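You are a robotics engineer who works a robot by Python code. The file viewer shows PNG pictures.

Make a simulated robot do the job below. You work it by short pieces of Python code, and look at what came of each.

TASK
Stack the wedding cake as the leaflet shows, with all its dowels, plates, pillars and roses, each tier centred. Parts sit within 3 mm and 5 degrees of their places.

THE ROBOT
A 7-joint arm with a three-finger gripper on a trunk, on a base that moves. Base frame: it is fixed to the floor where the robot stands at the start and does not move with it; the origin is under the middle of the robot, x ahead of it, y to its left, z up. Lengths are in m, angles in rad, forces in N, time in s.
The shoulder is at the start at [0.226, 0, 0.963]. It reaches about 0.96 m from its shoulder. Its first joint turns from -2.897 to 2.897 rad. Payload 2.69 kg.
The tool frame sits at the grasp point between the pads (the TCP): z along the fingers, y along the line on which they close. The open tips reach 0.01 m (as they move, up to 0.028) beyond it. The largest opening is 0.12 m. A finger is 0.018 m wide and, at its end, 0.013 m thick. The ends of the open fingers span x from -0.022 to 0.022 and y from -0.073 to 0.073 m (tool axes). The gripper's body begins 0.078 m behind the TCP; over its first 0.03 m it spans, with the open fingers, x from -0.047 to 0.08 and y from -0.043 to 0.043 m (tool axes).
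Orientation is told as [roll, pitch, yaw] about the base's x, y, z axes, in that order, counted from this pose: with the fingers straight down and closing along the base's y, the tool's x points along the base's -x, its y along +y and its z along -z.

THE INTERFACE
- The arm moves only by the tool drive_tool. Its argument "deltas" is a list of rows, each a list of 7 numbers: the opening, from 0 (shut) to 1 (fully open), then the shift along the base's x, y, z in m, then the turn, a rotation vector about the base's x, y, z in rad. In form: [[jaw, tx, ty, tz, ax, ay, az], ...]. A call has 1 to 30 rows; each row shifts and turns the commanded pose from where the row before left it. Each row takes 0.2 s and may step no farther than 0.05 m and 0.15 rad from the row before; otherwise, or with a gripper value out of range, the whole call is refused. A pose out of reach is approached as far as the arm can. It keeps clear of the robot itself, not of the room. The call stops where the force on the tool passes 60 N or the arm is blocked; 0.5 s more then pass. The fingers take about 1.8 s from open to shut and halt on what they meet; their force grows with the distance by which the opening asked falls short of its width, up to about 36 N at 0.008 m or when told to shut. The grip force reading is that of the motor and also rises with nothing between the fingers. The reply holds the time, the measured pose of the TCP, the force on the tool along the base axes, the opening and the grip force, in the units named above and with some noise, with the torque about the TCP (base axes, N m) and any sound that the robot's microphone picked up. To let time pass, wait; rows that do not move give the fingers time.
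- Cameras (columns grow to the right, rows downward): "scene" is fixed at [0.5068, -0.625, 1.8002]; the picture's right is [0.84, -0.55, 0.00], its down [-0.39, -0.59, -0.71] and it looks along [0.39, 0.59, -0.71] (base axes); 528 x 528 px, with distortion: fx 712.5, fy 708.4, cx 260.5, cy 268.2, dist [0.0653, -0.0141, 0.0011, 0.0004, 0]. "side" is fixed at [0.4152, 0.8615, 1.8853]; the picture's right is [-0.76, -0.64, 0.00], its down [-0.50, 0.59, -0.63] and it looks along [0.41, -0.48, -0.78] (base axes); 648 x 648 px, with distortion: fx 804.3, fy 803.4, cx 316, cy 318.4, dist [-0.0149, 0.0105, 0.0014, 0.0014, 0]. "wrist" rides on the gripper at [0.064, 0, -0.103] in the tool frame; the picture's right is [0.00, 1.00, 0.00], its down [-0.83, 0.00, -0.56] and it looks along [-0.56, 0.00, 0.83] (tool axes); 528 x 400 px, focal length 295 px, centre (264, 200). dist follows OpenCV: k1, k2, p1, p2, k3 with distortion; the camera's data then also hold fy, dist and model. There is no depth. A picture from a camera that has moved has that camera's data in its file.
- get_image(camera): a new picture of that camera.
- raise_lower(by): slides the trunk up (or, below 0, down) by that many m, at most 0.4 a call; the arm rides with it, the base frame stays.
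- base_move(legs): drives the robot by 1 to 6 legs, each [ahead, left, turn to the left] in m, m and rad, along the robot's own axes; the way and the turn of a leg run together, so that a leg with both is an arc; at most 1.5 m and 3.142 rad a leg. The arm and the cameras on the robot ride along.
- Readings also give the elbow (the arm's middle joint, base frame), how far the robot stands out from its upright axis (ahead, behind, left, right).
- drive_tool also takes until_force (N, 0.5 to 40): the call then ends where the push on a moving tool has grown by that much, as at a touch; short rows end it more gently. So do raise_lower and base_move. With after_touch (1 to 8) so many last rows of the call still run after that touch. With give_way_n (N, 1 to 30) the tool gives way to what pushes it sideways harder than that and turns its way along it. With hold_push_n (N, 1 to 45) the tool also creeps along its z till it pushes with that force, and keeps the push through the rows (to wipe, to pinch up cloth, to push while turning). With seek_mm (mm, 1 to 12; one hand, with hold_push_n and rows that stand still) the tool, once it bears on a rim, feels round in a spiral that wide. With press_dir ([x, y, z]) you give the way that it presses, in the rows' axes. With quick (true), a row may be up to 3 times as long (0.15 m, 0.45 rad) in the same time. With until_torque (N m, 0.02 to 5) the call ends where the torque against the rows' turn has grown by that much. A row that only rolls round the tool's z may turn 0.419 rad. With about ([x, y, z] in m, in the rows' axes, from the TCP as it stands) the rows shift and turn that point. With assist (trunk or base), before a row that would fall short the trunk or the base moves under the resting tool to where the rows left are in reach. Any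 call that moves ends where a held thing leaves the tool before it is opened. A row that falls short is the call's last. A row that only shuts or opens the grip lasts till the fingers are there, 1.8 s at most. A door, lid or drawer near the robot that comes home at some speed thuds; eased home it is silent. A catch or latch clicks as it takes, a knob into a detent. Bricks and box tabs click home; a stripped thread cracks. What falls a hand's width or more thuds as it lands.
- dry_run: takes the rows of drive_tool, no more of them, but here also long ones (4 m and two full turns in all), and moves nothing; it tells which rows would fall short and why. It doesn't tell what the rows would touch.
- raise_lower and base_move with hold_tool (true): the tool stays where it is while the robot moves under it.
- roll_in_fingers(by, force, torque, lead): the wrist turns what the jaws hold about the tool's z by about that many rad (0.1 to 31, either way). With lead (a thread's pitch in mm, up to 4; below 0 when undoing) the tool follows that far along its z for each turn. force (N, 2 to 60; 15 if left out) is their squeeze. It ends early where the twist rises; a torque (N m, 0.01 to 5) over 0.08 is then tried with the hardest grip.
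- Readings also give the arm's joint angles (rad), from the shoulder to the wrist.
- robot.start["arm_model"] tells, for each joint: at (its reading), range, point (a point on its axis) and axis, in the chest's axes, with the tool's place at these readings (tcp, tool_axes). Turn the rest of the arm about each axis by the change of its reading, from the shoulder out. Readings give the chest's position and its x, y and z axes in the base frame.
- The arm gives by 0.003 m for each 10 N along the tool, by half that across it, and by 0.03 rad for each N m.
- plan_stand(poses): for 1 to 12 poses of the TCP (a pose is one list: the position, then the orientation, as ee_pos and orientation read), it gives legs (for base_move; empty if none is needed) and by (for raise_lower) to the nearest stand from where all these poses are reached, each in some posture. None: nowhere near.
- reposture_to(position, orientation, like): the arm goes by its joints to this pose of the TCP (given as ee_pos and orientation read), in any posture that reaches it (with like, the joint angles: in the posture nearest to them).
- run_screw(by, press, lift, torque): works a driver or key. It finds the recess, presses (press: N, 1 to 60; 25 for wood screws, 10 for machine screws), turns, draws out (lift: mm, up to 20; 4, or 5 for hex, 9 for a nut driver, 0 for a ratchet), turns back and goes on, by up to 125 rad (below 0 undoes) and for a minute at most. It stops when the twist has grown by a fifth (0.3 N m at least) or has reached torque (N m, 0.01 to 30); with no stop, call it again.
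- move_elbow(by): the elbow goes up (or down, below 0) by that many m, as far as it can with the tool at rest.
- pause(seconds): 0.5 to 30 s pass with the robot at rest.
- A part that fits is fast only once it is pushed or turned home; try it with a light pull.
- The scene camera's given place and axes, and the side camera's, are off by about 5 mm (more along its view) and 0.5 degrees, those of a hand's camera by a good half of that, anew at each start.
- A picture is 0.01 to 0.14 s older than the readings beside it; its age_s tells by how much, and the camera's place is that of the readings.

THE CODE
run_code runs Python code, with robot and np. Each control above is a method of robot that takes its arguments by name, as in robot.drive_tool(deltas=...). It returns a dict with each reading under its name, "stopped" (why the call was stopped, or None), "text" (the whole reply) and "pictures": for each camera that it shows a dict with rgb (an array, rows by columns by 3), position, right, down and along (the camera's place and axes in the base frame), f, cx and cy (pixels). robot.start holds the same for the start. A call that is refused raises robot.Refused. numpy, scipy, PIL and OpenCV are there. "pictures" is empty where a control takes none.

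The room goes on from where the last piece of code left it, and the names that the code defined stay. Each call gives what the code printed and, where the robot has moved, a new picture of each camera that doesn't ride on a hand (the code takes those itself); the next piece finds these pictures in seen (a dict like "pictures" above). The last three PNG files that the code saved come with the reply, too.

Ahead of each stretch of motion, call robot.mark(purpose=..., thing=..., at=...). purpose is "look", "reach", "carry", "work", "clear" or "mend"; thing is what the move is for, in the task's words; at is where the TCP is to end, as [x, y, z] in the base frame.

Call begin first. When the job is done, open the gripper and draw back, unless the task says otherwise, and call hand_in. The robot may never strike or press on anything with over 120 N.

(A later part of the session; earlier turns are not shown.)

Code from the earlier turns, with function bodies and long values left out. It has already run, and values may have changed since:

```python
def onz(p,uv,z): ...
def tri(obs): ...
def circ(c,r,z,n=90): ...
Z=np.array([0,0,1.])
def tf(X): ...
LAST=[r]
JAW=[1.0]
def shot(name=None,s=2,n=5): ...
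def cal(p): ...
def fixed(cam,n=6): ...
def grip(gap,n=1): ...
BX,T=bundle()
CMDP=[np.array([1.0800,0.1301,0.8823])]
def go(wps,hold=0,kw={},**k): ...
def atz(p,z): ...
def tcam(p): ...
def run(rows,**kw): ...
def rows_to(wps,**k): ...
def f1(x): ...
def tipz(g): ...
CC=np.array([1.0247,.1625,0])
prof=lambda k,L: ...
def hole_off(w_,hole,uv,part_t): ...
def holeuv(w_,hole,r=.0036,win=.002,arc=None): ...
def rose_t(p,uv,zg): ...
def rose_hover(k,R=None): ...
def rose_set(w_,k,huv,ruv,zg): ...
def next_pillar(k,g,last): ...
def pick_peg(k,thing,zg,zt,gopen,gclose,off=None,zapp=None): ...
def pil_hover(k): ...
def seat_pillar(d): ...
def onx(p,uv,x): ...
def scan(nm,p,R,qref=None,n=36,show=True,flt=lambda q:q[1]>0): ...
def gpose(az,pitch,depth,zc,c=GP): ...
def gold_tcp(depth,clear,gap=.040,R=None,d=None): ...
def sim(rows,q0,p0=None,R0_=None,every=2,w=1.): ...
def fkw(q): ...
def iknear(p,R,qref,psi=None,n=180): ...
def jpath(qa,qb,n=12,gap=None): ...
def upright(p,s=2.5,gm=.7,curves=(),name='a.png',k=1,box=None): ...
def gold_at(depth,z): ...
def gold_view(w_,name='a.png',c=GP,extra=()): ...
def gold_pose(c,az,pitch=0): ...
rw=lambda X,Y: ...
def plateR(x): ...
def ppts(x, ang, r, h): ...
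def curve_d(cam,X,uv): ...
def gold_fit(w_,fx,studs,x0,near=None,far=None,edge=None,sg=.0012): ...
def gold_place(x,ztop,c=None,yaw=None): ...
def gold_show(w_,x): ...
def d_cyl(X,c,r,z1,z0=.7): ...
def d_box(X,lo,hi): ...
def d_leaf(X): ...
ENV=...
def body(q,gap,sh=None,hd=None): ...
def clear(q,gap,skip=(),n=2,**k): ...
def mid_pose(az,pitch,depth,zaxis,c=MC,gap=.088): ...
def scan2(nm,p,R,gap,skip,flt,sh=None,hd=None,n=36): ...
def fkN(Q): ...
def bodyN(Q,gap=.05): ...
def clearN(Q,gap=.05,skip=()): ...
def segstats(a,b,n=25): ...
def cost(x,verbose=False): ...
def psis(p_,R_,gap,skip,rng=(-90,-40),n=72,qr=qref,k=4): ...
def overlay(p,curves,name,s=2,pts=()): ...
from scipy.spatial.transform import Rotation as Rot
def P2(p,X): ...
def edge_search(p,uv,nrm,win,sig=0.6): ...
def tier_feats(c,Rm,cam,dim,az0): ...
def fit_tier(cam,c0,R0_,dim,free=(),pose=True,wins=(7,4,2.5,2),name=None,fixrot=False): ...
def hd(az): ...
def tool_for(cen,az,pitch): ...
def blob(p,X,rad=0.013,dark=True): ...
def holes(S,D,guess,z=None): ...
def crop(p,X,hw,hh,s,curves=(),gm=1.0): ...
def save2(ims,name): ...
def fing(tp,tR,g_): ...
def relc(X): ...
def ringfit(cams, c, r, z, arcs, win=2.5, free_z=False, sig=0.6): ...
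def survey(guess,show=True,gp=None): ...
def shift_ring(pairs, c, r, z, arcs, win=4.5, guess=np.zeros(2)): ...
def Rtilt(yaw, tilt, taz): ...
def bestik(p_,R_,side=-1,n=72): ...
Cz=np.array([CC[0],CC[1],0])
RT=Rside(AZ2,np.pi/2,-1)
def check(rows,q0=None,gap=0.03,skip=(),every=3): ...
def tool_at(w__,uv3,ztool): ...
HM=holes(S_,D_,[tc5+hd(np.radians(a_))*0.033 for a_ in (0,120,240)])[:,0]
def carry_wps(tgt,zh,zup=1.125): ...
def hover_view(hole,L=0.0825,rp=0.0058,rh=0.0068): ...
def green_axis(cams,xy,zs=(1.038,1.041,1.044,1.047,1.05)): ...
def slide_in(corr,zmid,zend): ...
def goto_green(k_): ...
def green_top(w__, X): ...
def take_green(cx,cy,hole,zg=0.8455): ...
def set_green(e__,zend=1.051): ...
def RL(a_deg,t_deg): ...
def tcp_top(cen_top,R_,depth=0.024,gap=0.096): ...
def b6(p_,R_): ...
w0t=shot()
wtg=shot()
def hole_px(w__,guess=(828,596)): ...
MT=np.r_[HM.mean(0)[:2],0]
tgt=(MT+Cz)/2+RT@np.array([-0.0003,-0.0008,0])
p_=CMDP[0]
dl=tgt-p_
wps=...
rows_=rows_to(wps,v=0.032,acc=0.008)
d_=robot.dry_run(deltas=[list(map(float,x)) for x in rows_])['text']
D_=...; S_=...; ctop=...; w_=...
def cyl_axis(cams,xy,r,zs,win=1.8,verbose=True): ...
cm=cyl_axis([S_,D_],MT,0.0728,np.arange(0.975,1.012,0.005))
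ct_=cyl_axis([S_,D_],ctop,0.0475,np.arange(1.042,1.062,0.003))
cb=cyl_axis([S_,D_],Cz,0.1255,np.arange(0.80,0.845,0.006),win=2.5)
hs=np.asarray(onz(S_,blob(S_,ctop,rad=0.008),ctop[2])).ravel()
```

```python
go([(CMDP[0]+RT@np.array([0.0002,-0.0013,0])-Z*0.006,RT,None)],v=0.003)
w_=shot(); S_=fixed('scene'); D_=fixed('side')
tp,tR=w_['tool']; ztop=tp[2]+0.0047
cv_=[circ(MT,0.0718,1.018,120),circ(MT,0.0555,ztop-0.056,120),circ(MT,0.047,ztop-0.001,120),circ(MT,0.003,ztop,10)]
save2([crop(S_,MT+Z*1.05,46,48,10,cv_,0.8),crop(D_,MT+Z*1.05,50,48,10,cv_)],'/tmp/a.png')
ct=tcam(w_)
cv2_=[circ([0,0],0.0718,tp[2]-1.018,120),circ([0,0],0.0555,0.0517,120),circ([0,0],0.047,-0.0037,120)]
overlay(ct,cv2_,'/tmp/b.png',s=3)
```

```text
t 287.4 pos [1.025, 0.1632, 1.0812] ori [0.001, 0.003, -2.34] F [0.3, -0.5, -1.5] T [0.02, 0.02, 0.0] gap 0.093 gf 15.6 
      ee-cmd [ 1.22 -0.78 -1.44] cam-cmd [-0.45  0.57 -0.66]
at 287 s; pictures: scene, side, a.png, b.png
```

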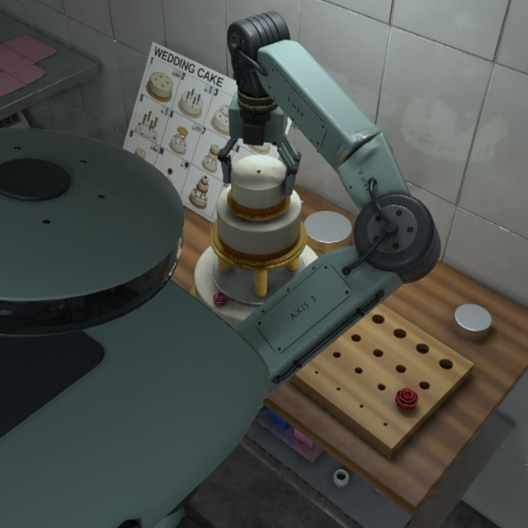

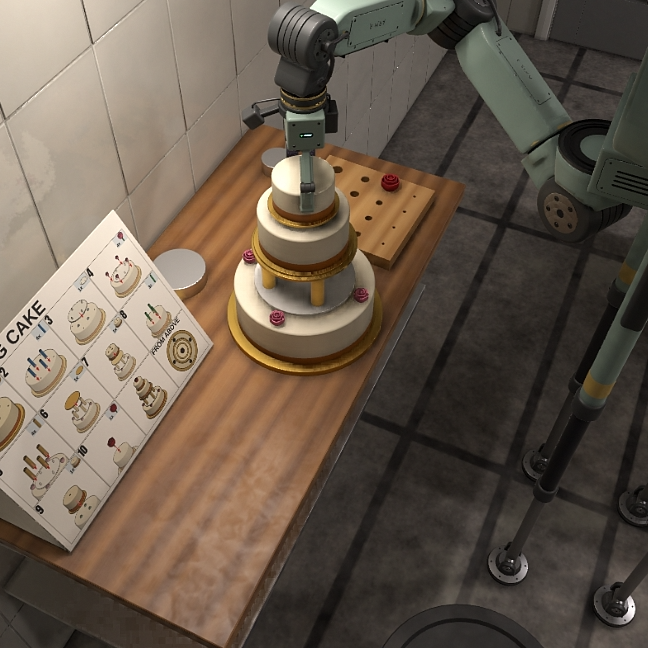

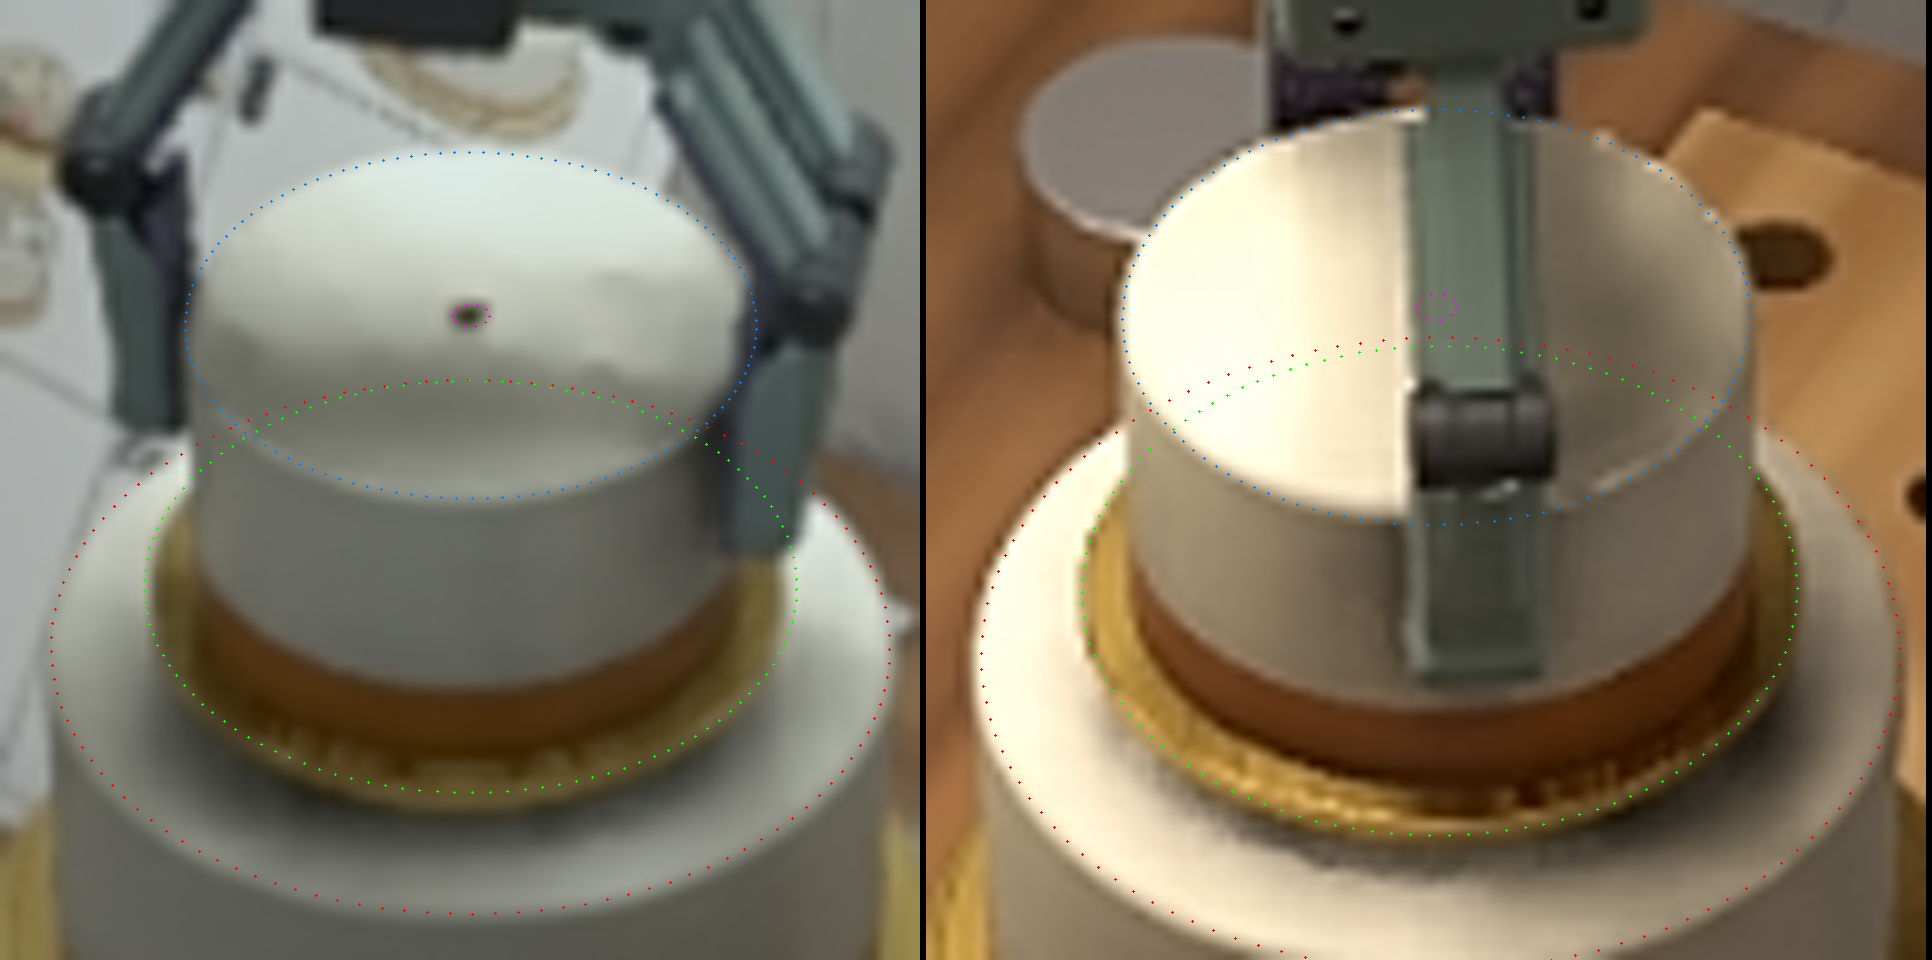

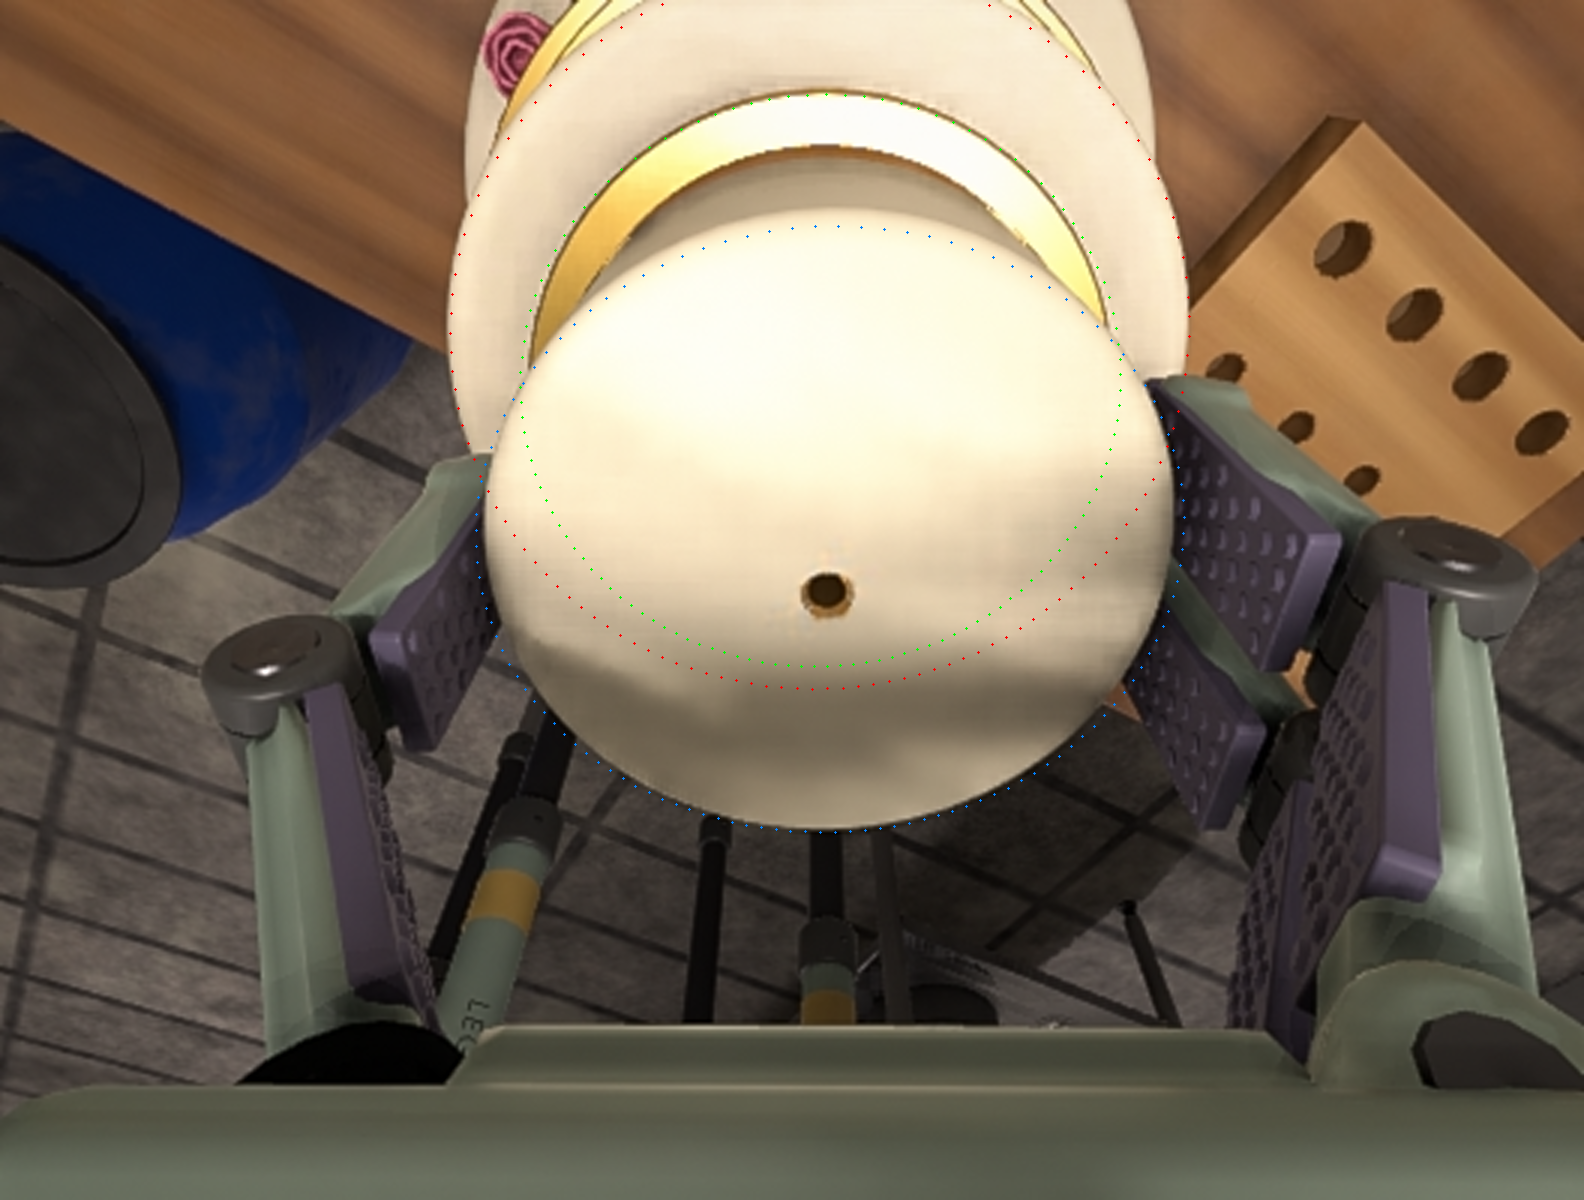

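```python
dv=RT@np.array([0,0.0004,0])
rows_=[[JAW[0],float(dv[0]/2),float(dv[1]/2),-0.0006,0,0,0]]*2+[[JAW[0],0,0,-0.0006,0,0,0]]*11
r_=run(rows_,until_force=3)
r_=robot.pause(seconds=0.5); print(r_['text'][:260])
w_=shot(); print(hole_px(w_))
S_=fixed('scene'); D_=fixed('side')
tp,tR=w_['tool']; ztop=tp[2]+0.0047
cv_=[circ(MT,0.0718,1.018,120),circ(MT,0.0555,ztop-0.056,120),circ(MT,0.047,ztop-0.001,120),circ(MT,0.003,ztop,10)]
save2([crop(S_,MT+Z*1.05,46,48,10,cv_,0.8),crop(D_,MT+Z*1.05,50,48,10,cv_)],'/tmp/a.png')
```

```text
t 289.6 pos [1.0249, 0.1628, 1.0795] ori [0.001, 0.003, -2.34] F [0.0, 0.8, -1.7] T [-0.01, 0.01, 0.0] gap 0.093 gf 15.2 STOP stopped in row 8: the force on the tool changed by as much as was asked; the commanded pose now lies on the row's line, as far along as the tool got
   > stopped in row 8: the force on the tool changed by as much as was asked; the commanded pose now lies on the row's line, as far along as the tool got
time: 290.1
ee_pos: [1.0249, 0.1628, 1.0796]
orientation: [0.001, 0.003, -2.34]
force: [0.7, 0.0, -2.5]
mean force: [-0.13, 0.14, -2.14]
torque: [0.02, 0.01, -0.01]
finger_gap: 0.093
finger_force: 15.6
joint angles: [0.524, 2.089, -1.218, 1.695, -0.998, 1.806,
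[826.9259 595.348 ]
at 290 s; pictures: scene, side, a.png
```

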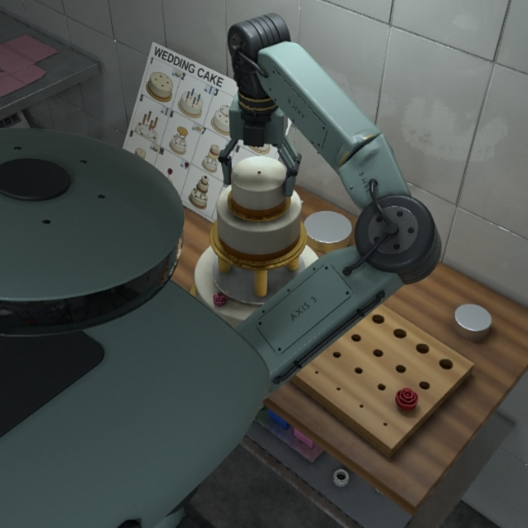

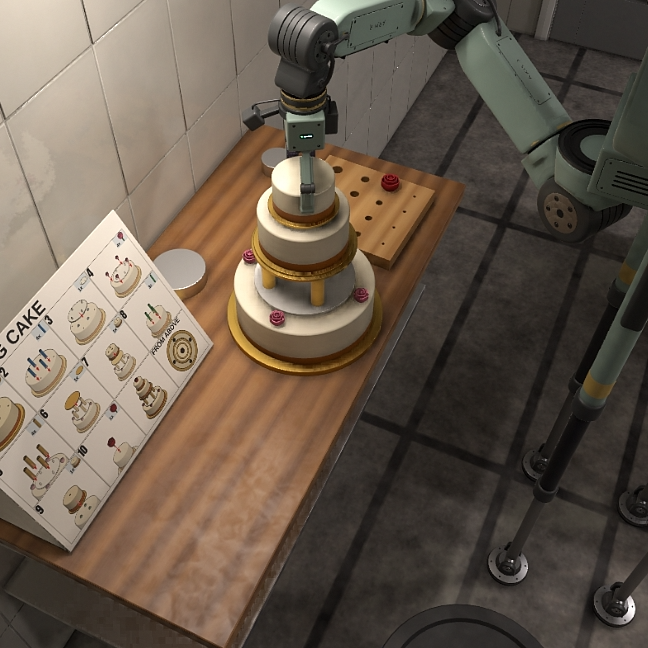

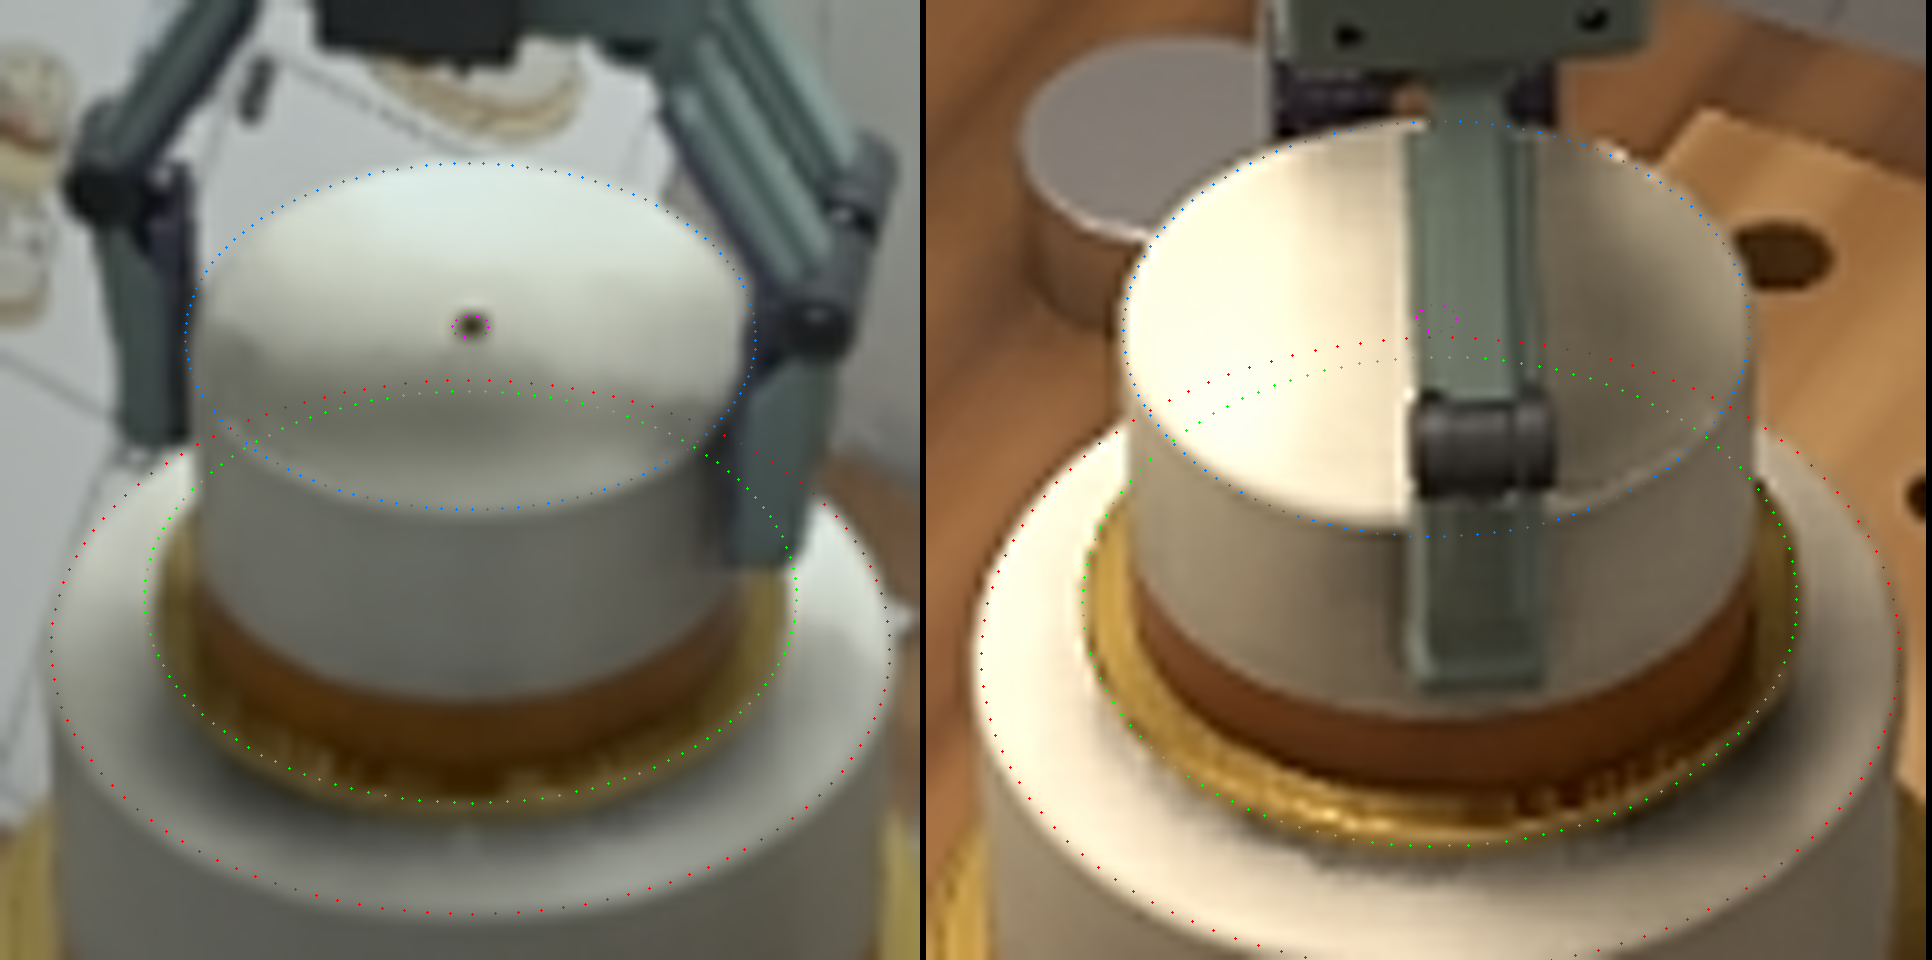

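```python
r_=run([[JAW[0],0,0,-0.0004,0,0,0]]*2+[[JAW[0],0,0,0,0,0,0]]*3)
print(LAST[0]['text'][:200])
```

```text
t 291.1 pos [1.025, 0.1629, 1.0794] ori [0.001, 0.005, -2.34] F [-0.6, 0.2, -0.1] T [0.01, 0.01, 0.02] gap 0.093 gf 15.5 
   > mean force: [0.09, 0.14, -0.42]
      ee-cmd [ 0.18 -0.52  0.76] cam-cmd [0.04 1.04 0.58]
time: 291.1
ee_pos: [1.025, 0.1629, 1.0794]
orientation: [0.001, 0.005, -2.34]
force: [-0.6, 0.2, -0.1]
mean force: [0.09, 0.14, -0.42]
torque: [0.01, 0.01, 0.02]
finger_gap: 0.093
finger_force: 15.5
at 291 s; pictures: scene, side
```

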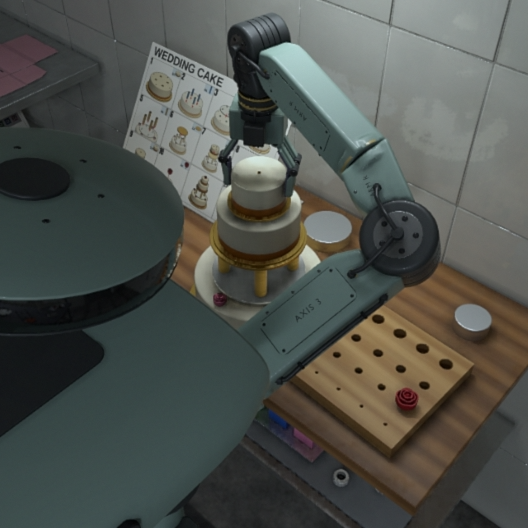

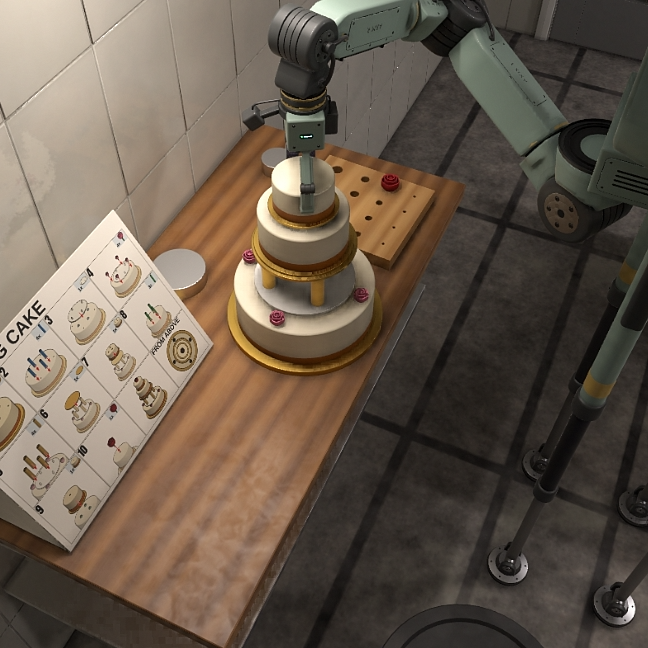

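```python
robot.mark(purpose='clear',thing='top tier',at=[float(x) for x in atz(CMDP[0],1.113)])
grip(0.112)
w_=shot('/tmp/b.png'); print(hole_px(w_))
RR=RL(31,10); RD_=T['red']
def tcp_rose(base,gap=0.036,htip=0.0065,hx=0.011):
    # base: centre of the head's underside; the groove crosses the rose's axis hx above it
    ax=RR[:,2]; X=base+Z*hx; tip=X+ax*(hx-htip)/(-ax[2]); return tip-ax*tipz(gap)
pRose=tcp_rose(atz(RD_,0.786)); print(pRose,tf(pRose))
p_=CMDP[0]; hov=pRose+Z*0.033
wps=[(atz(p_,1.115),RT,None),(atz(p_+(hov-p_)*0.45,1.115),RL(31,4),0.085),(atz(hov,0.98),RR,0.052),(hov,RR,0.052)]
rows_=rows_to(wps,v=0.04,blend=0.012); ENV['toptier']=lambda X:np.minimum(d_cyl(X,(0.2253,-0.3379),0.034,0.79),d_cyl(X,(0,-0.001),0.048,1.084))
qn=check(rows_,every=1)
print(robot.dry_run(deltas=[list(map(float,x)) for x in rows_])['text'])
pPlace=tcp_rose(atz(MT,1.0842)); print(pPlace); print(b6(pPlace+Z*0.035,RR))
```

```text
t 291.9 pos [1.0234, 0.1627, 1.0795] ori [0.001, 0.005, -2.34] F [1.1, 0.3, 0.4] T [-0.02, 0.01, 0.0] gap 0.1122 gf 0.1 
   > mean force: [0.07, -0.08, -0.14]
      ee-cmd [-1.5  -0.37  0.41] cam-cmd [-0.86  0.28 -1.42]
[828.4   599.457]
[ 1.0898 -0.1853  0.8205] [[-0.0271 -0.3543  0.8205]]
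0 [ 0.    -0.001  1.086] [ 0.49  2.02 -1.16  1.68 -1.05  1.88  0.82] m0.13 -84 [(0.009, 'toptier', 'finger'), (0.052, 'upper', 'finger')]
1 [ 0.    -0.001  1.104] [ 0.48  2.05 -1.15  1.64 -1.04  1.91  0.81] m0.10 -84 [(0.011, 'toptier', 'finger'), (0.07, 'upper', 'finger')]
2 [-0.001 -0.019  1.115] [ 0.53  2.06 -1.12  1.65 -1.02  1.92  0.78] m0.09 -84 [(0.016, 'toptier', 'finger'), (0.08, 'upper', 'finger')]
3 [-0.004 -0.056  1.115] [ 0.66  2.06 -1.08  1.71 -1.    1.91  0.74] m0.10 -84 [(0.014, 'toptier', 'finger'), (0.078, 'upper', 'finger')]
4 [-0.007 -0.094  1.115] [ 0.78  2.06 -1.05  1.77 -0.98  1.89  0.68] m0.11 -84 [(0.012, 'toptier', 'finger'), (0.075, 'upper', 'finger')]
5 [-0.01  -0.131  1.115] [ 0.91  2.05 -1.02  1.81 -0.96  1.87  0.6 ] m0.11 -84 [(0.035, 'toptier', 'finger'), (0.074, 'upper', 'finger')]
6 [-0.013 -0.167  1.11 ] [ 1.01  2.01 -0.98  1.86 -0.98  1.88  0.55] m0.13 -87 [(0.07, 'toptier', 'finger'), (0.074, 'upper', 'finger')]
7 [-0.015 -0.198  1.089] [ 1.12  1.98 -0.99  1.93 -1.    1.83  0.48] m0.18 -87 [(0.077, 'upper', 'finger'), (0.102, 'toptier', 'finger')]
8 [-0.017 -0.229  1.067] [ 1.22  1.95 -1.01  1.99 -1.02  1.78  0.41] m0.22 -87 [(0.097, 'upper', 'finger'), (0.134, 'toptier', 'finger')]
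9 [-0.02  -0.26   1.046] [ 1.3   1.88 -1.02  2.03 -1.07  1.77  0.35] m0.24 -90 [(0.126, 'upper', 'finger'), (0.161, 'toptier', 'body')]
10 [-0.022 -0.29   1.024] [ 1.37  1.81 -1.04  2.07 -1.12  1.76  0.28] m0.25 -93 [(0.159, 'green', 'finger'), (0.159, 'upper', 'finger')]
11 [-0.024 -0.321  1.003] [ 1.44  1.74 -1.06  2.09 -1.18  1.75  0.21] m0.25 -96 [(0.139, 'green', 'finger'), (0.156, 'red', 'finger')]
12 [-0.027 -0.351  0.981] [ 1.5   1.67 -1.09  2.1  -1.24  1.75  0.13] m0.26 -99 [(0.118, 'green', 'finger'), (0.134, 'red', 'finger')]
13 [-0.027 -0.354  0.945] [ 1.53  1.62 -1.16  2.15 -1.31  1.71  0.12] m0.30 -99 [(0.083, 'green', 'finger'), (0.098, 'red', 'finger')]
14 [-0.027 -0.354  0.908] [ 1.55  1.57 -1.23  2.19 -1.39  1.67  0.12] m0.34 -99 [(0.046, 'green', 'finger'), (0.061, 'red', 'finger')]
15 [-0.027 -0.354  0.878] [ 1.56  1.53 -1.3   2.22 -1.45  1.64  0.12] m0.35 -99 [(0.018, 'green', 'finger'), (0.033, 'red', 'finger')]
16 [-0.027 -0.354  0.86 ] [ 1.57  1.51 -1.34  2.23 -1.5   1.62  0.11] m0.34 -99 [(0.009, 'green', 'finger'), (0.016, 'red', 'finger')]
17 [-0.027 -0.354  0.854] [ 1.57  1.5  -1.36  2.23 -1.51  1.61  0.11] m0.33 -99 [(0.009, 'green', 'finger'), (0.011, 'red', 'finger')]
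every row is in reach
[1.022  0.1602 1.1187]
('m0.08', array([ 0.51,  2.04, -0.98,  1.66, -1.13,  1.93,  0.84]), -90, [(0.264, 'cake', 'finger')])
at 292 s; pictures: scene, side, b.png
```

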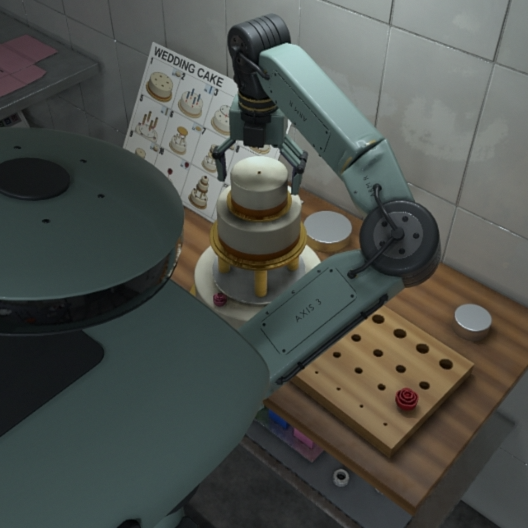

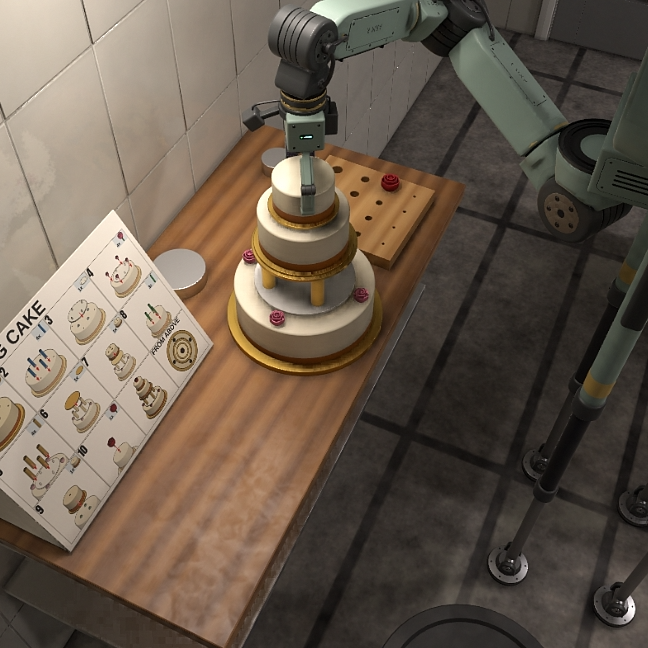

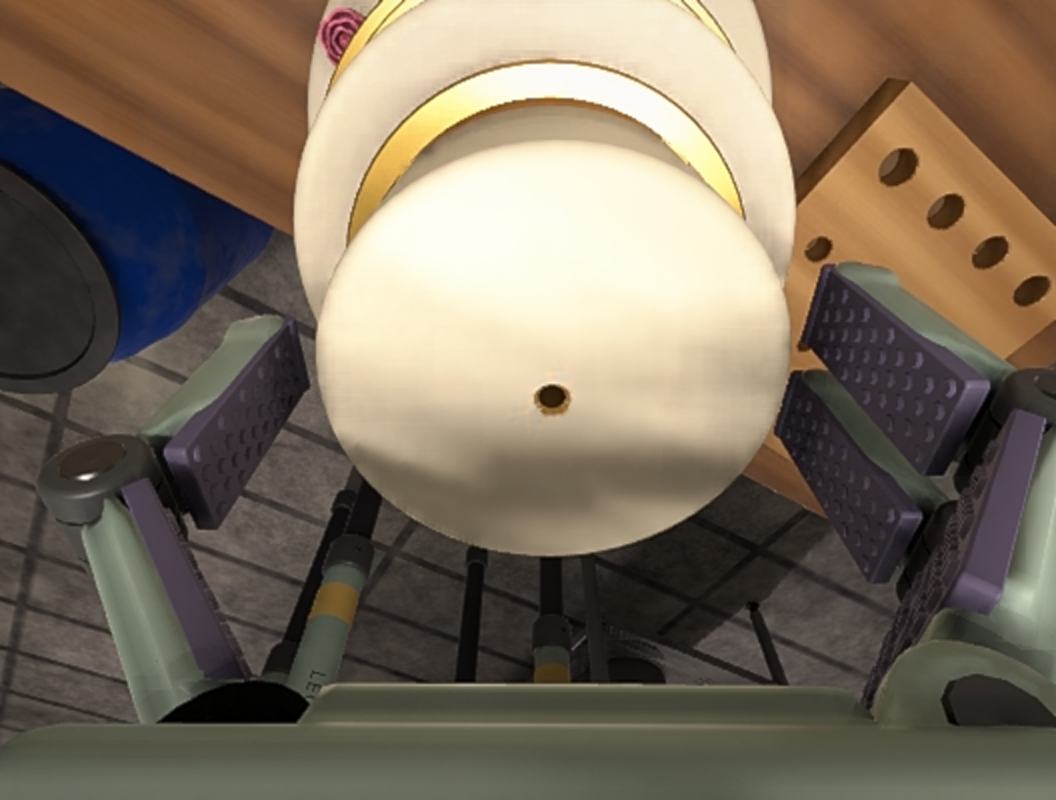

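```python
robot.mark(purpose='reach',thing='red rose',at=[float(x) for x in pRose])
wps=[(atz(p_,1.121),RT,None),(atz(p_+(hov-p_)*0.42,1.121),RL(31,4),0.105),(atz(hov,0.98),RR,0.056),(hov,RR,0.052)]
go(wps,v=0.04,blend=0.012)
print(LAST[0]['joint angles'])
w_=shot(); wc=cal(w_)
cv_=[circ(RD_,0.018,0.808,40),circ(RD_,0.018,0.786,40),circ(RD_,0.002,0.8152,8)]
S_=fixed('scene'); D_=fixed('side')
save2([crop(wc,atz(RD_,0.80),75,70,6,cv_),crop(S_,atz(RD_,0.81),22,28,11,cv_,0.7),crop(D_,atz(RD_,0.81),22,28,11,cv_,0.8)],'/tmp/a.png')
cv_=[circ(MT,0.0718,1.018,120),circ(MT,0.0555,1.028,120),circ(MT,0.047,1.083,120),circ(MT,0.003,1.084,10)]
save2([crop(S_,MT+Z*1.05,46,48,10,cv_,0.8),crop(D_,MT+Z*1.05,50,48,10,cv_)],'/tmp/b.png')
a_,b_=blob(S_,atz(MT,1.084),rad=0.007),blob(D_,atz(MT,1.084),rad=0.007)
t_=tri([(S_,a_),(D_,b_)]); HT=np.asarray(t_[0] if isinstance(t_,tuple) else t_); print('top hole',HT,t_)
```

```text
t 295.8 pos [1.0903, -0.1877, 0.8544] ori [-0.004, 0.173, -2.335] F [-0.2, -0.2, -0.4] T [-0.02, -0.01, 0.02] gap 0.0522 gf 0.1 
      ee-cmd [-0.12 -2.49  0.87] cam-cmd [-1.49 -0.5   0.42]
[1.58, 1.545, -1.375, 2.232, -1.485, 1.569, 0.106]
top hole [1.0249 0.1623 1.0849] (array([1.0249, 0.1623, 1.0849]), [array([ 0.1, -0.2]), array([0.1, 0.2])])
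at 296 s; pictures: scene, side, a.png, b.png
```

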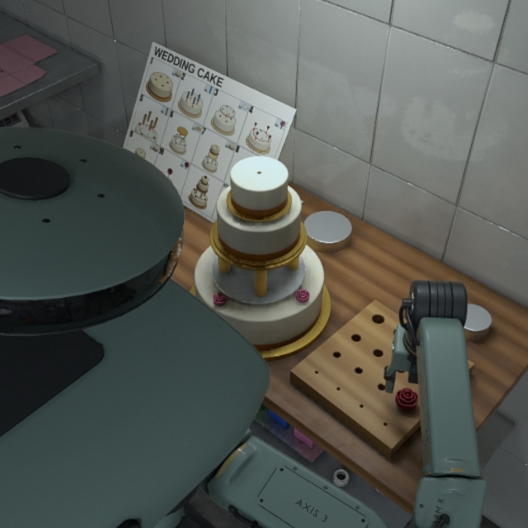

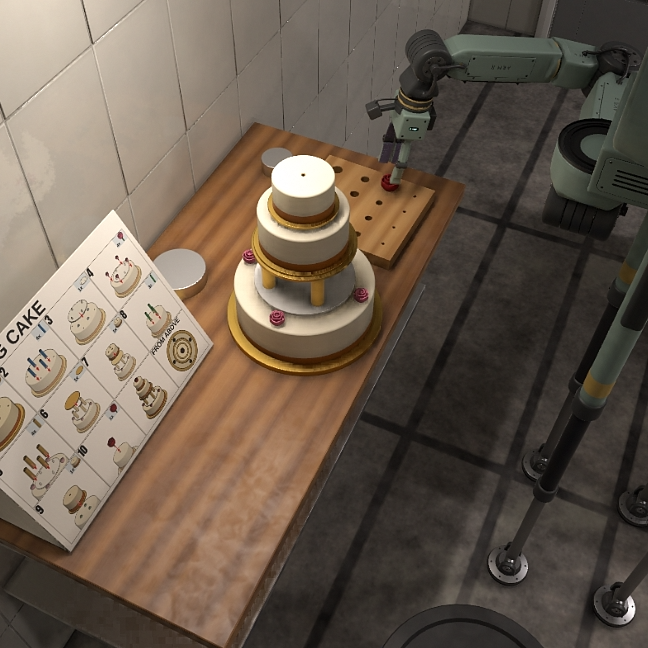

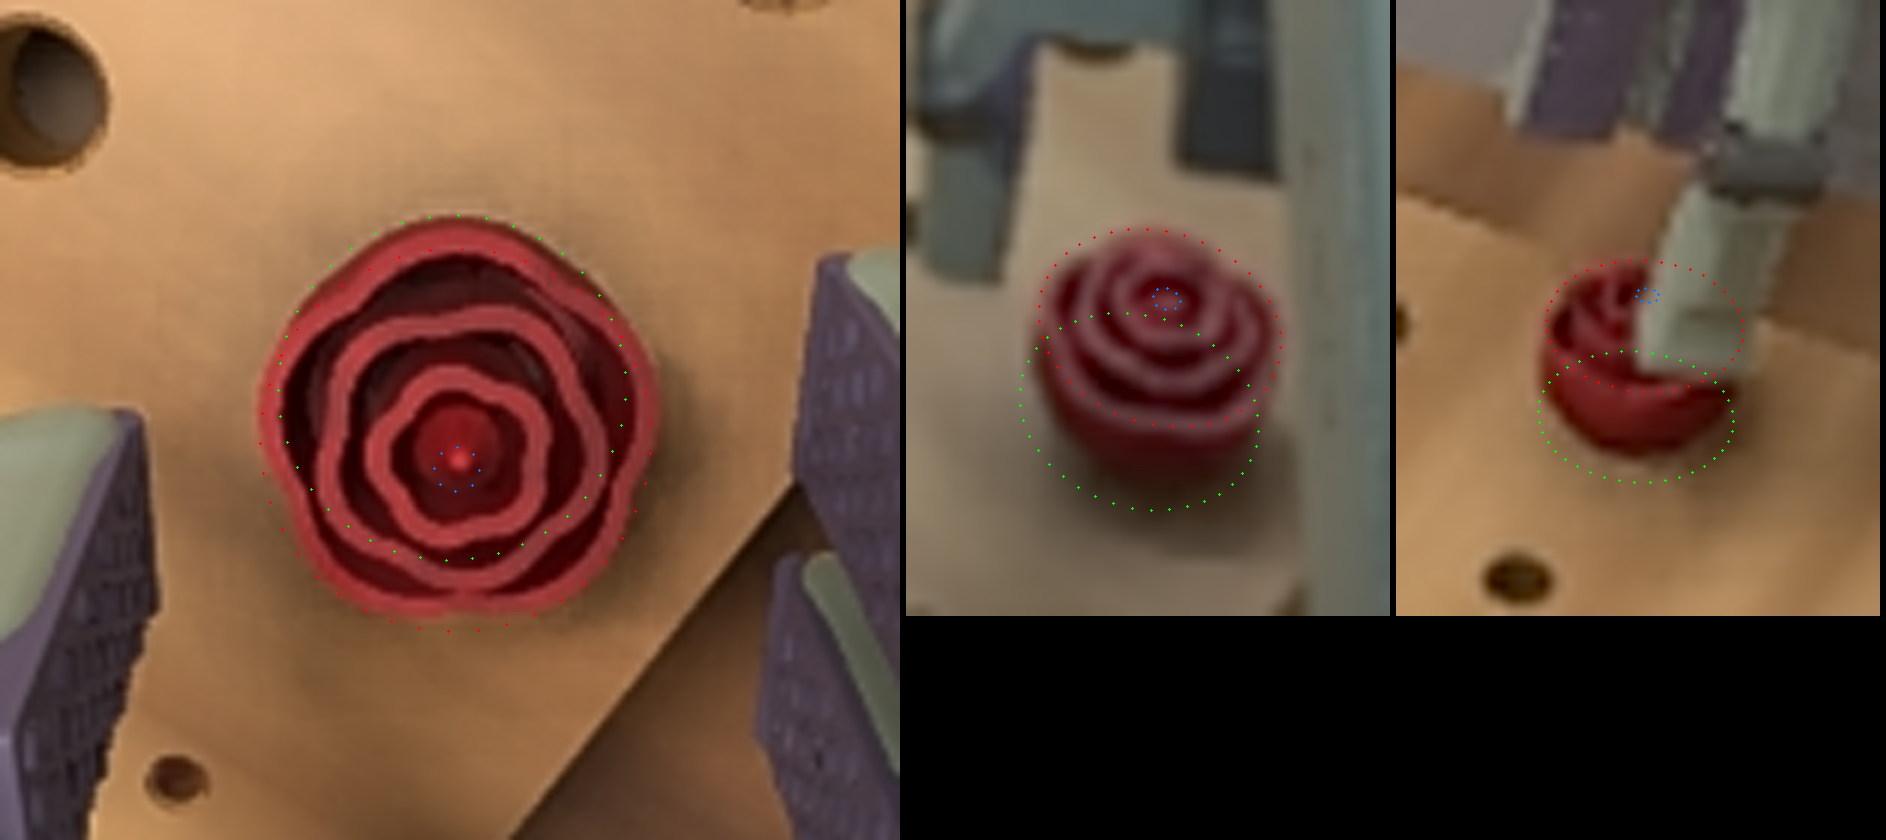

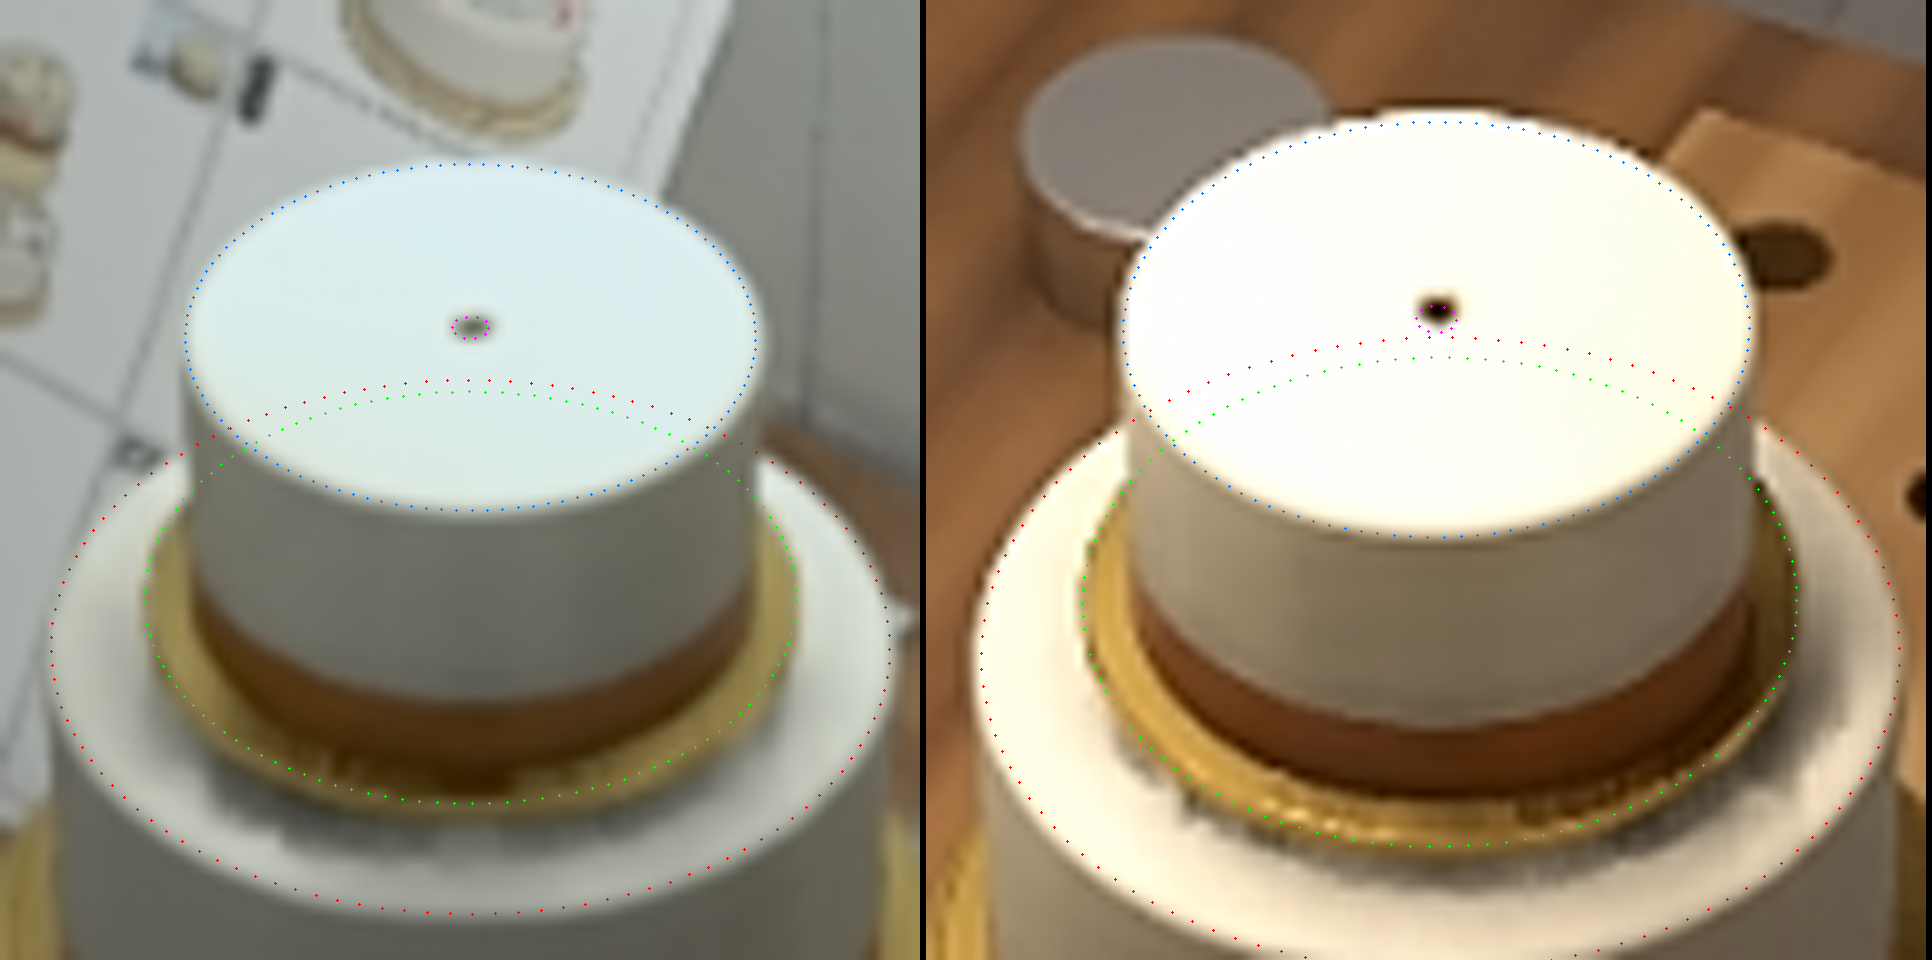

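```python
rh=[atz(T[k_],0.786) for k_ in ('blu3','blu2','ros3','ros2','grn2','pil3','pil2','grn1','blu1')]
overlay(wc,[np.vstack([circ(x,0.008,0.786,24) for x in rh]),circ(RD_,0.018,0.805,40)],'/tmp/a.png',s=3)
print(w_['tool'][0],CMDP[0], (w_['tool'][0]-CMDP[0])@RR)
print(Rot.from_matrix(w_['tool'][1]@RR.T).as_rotvec())
```

```text
[ 1.0896 -0.1868  0.8541] [ 1.0896 -0.1864  0.854 ] [-0.0002  0.0002 -0.0002]
[0.0014 0.004  0.0038]
at 296 s; pictures: a.png
```

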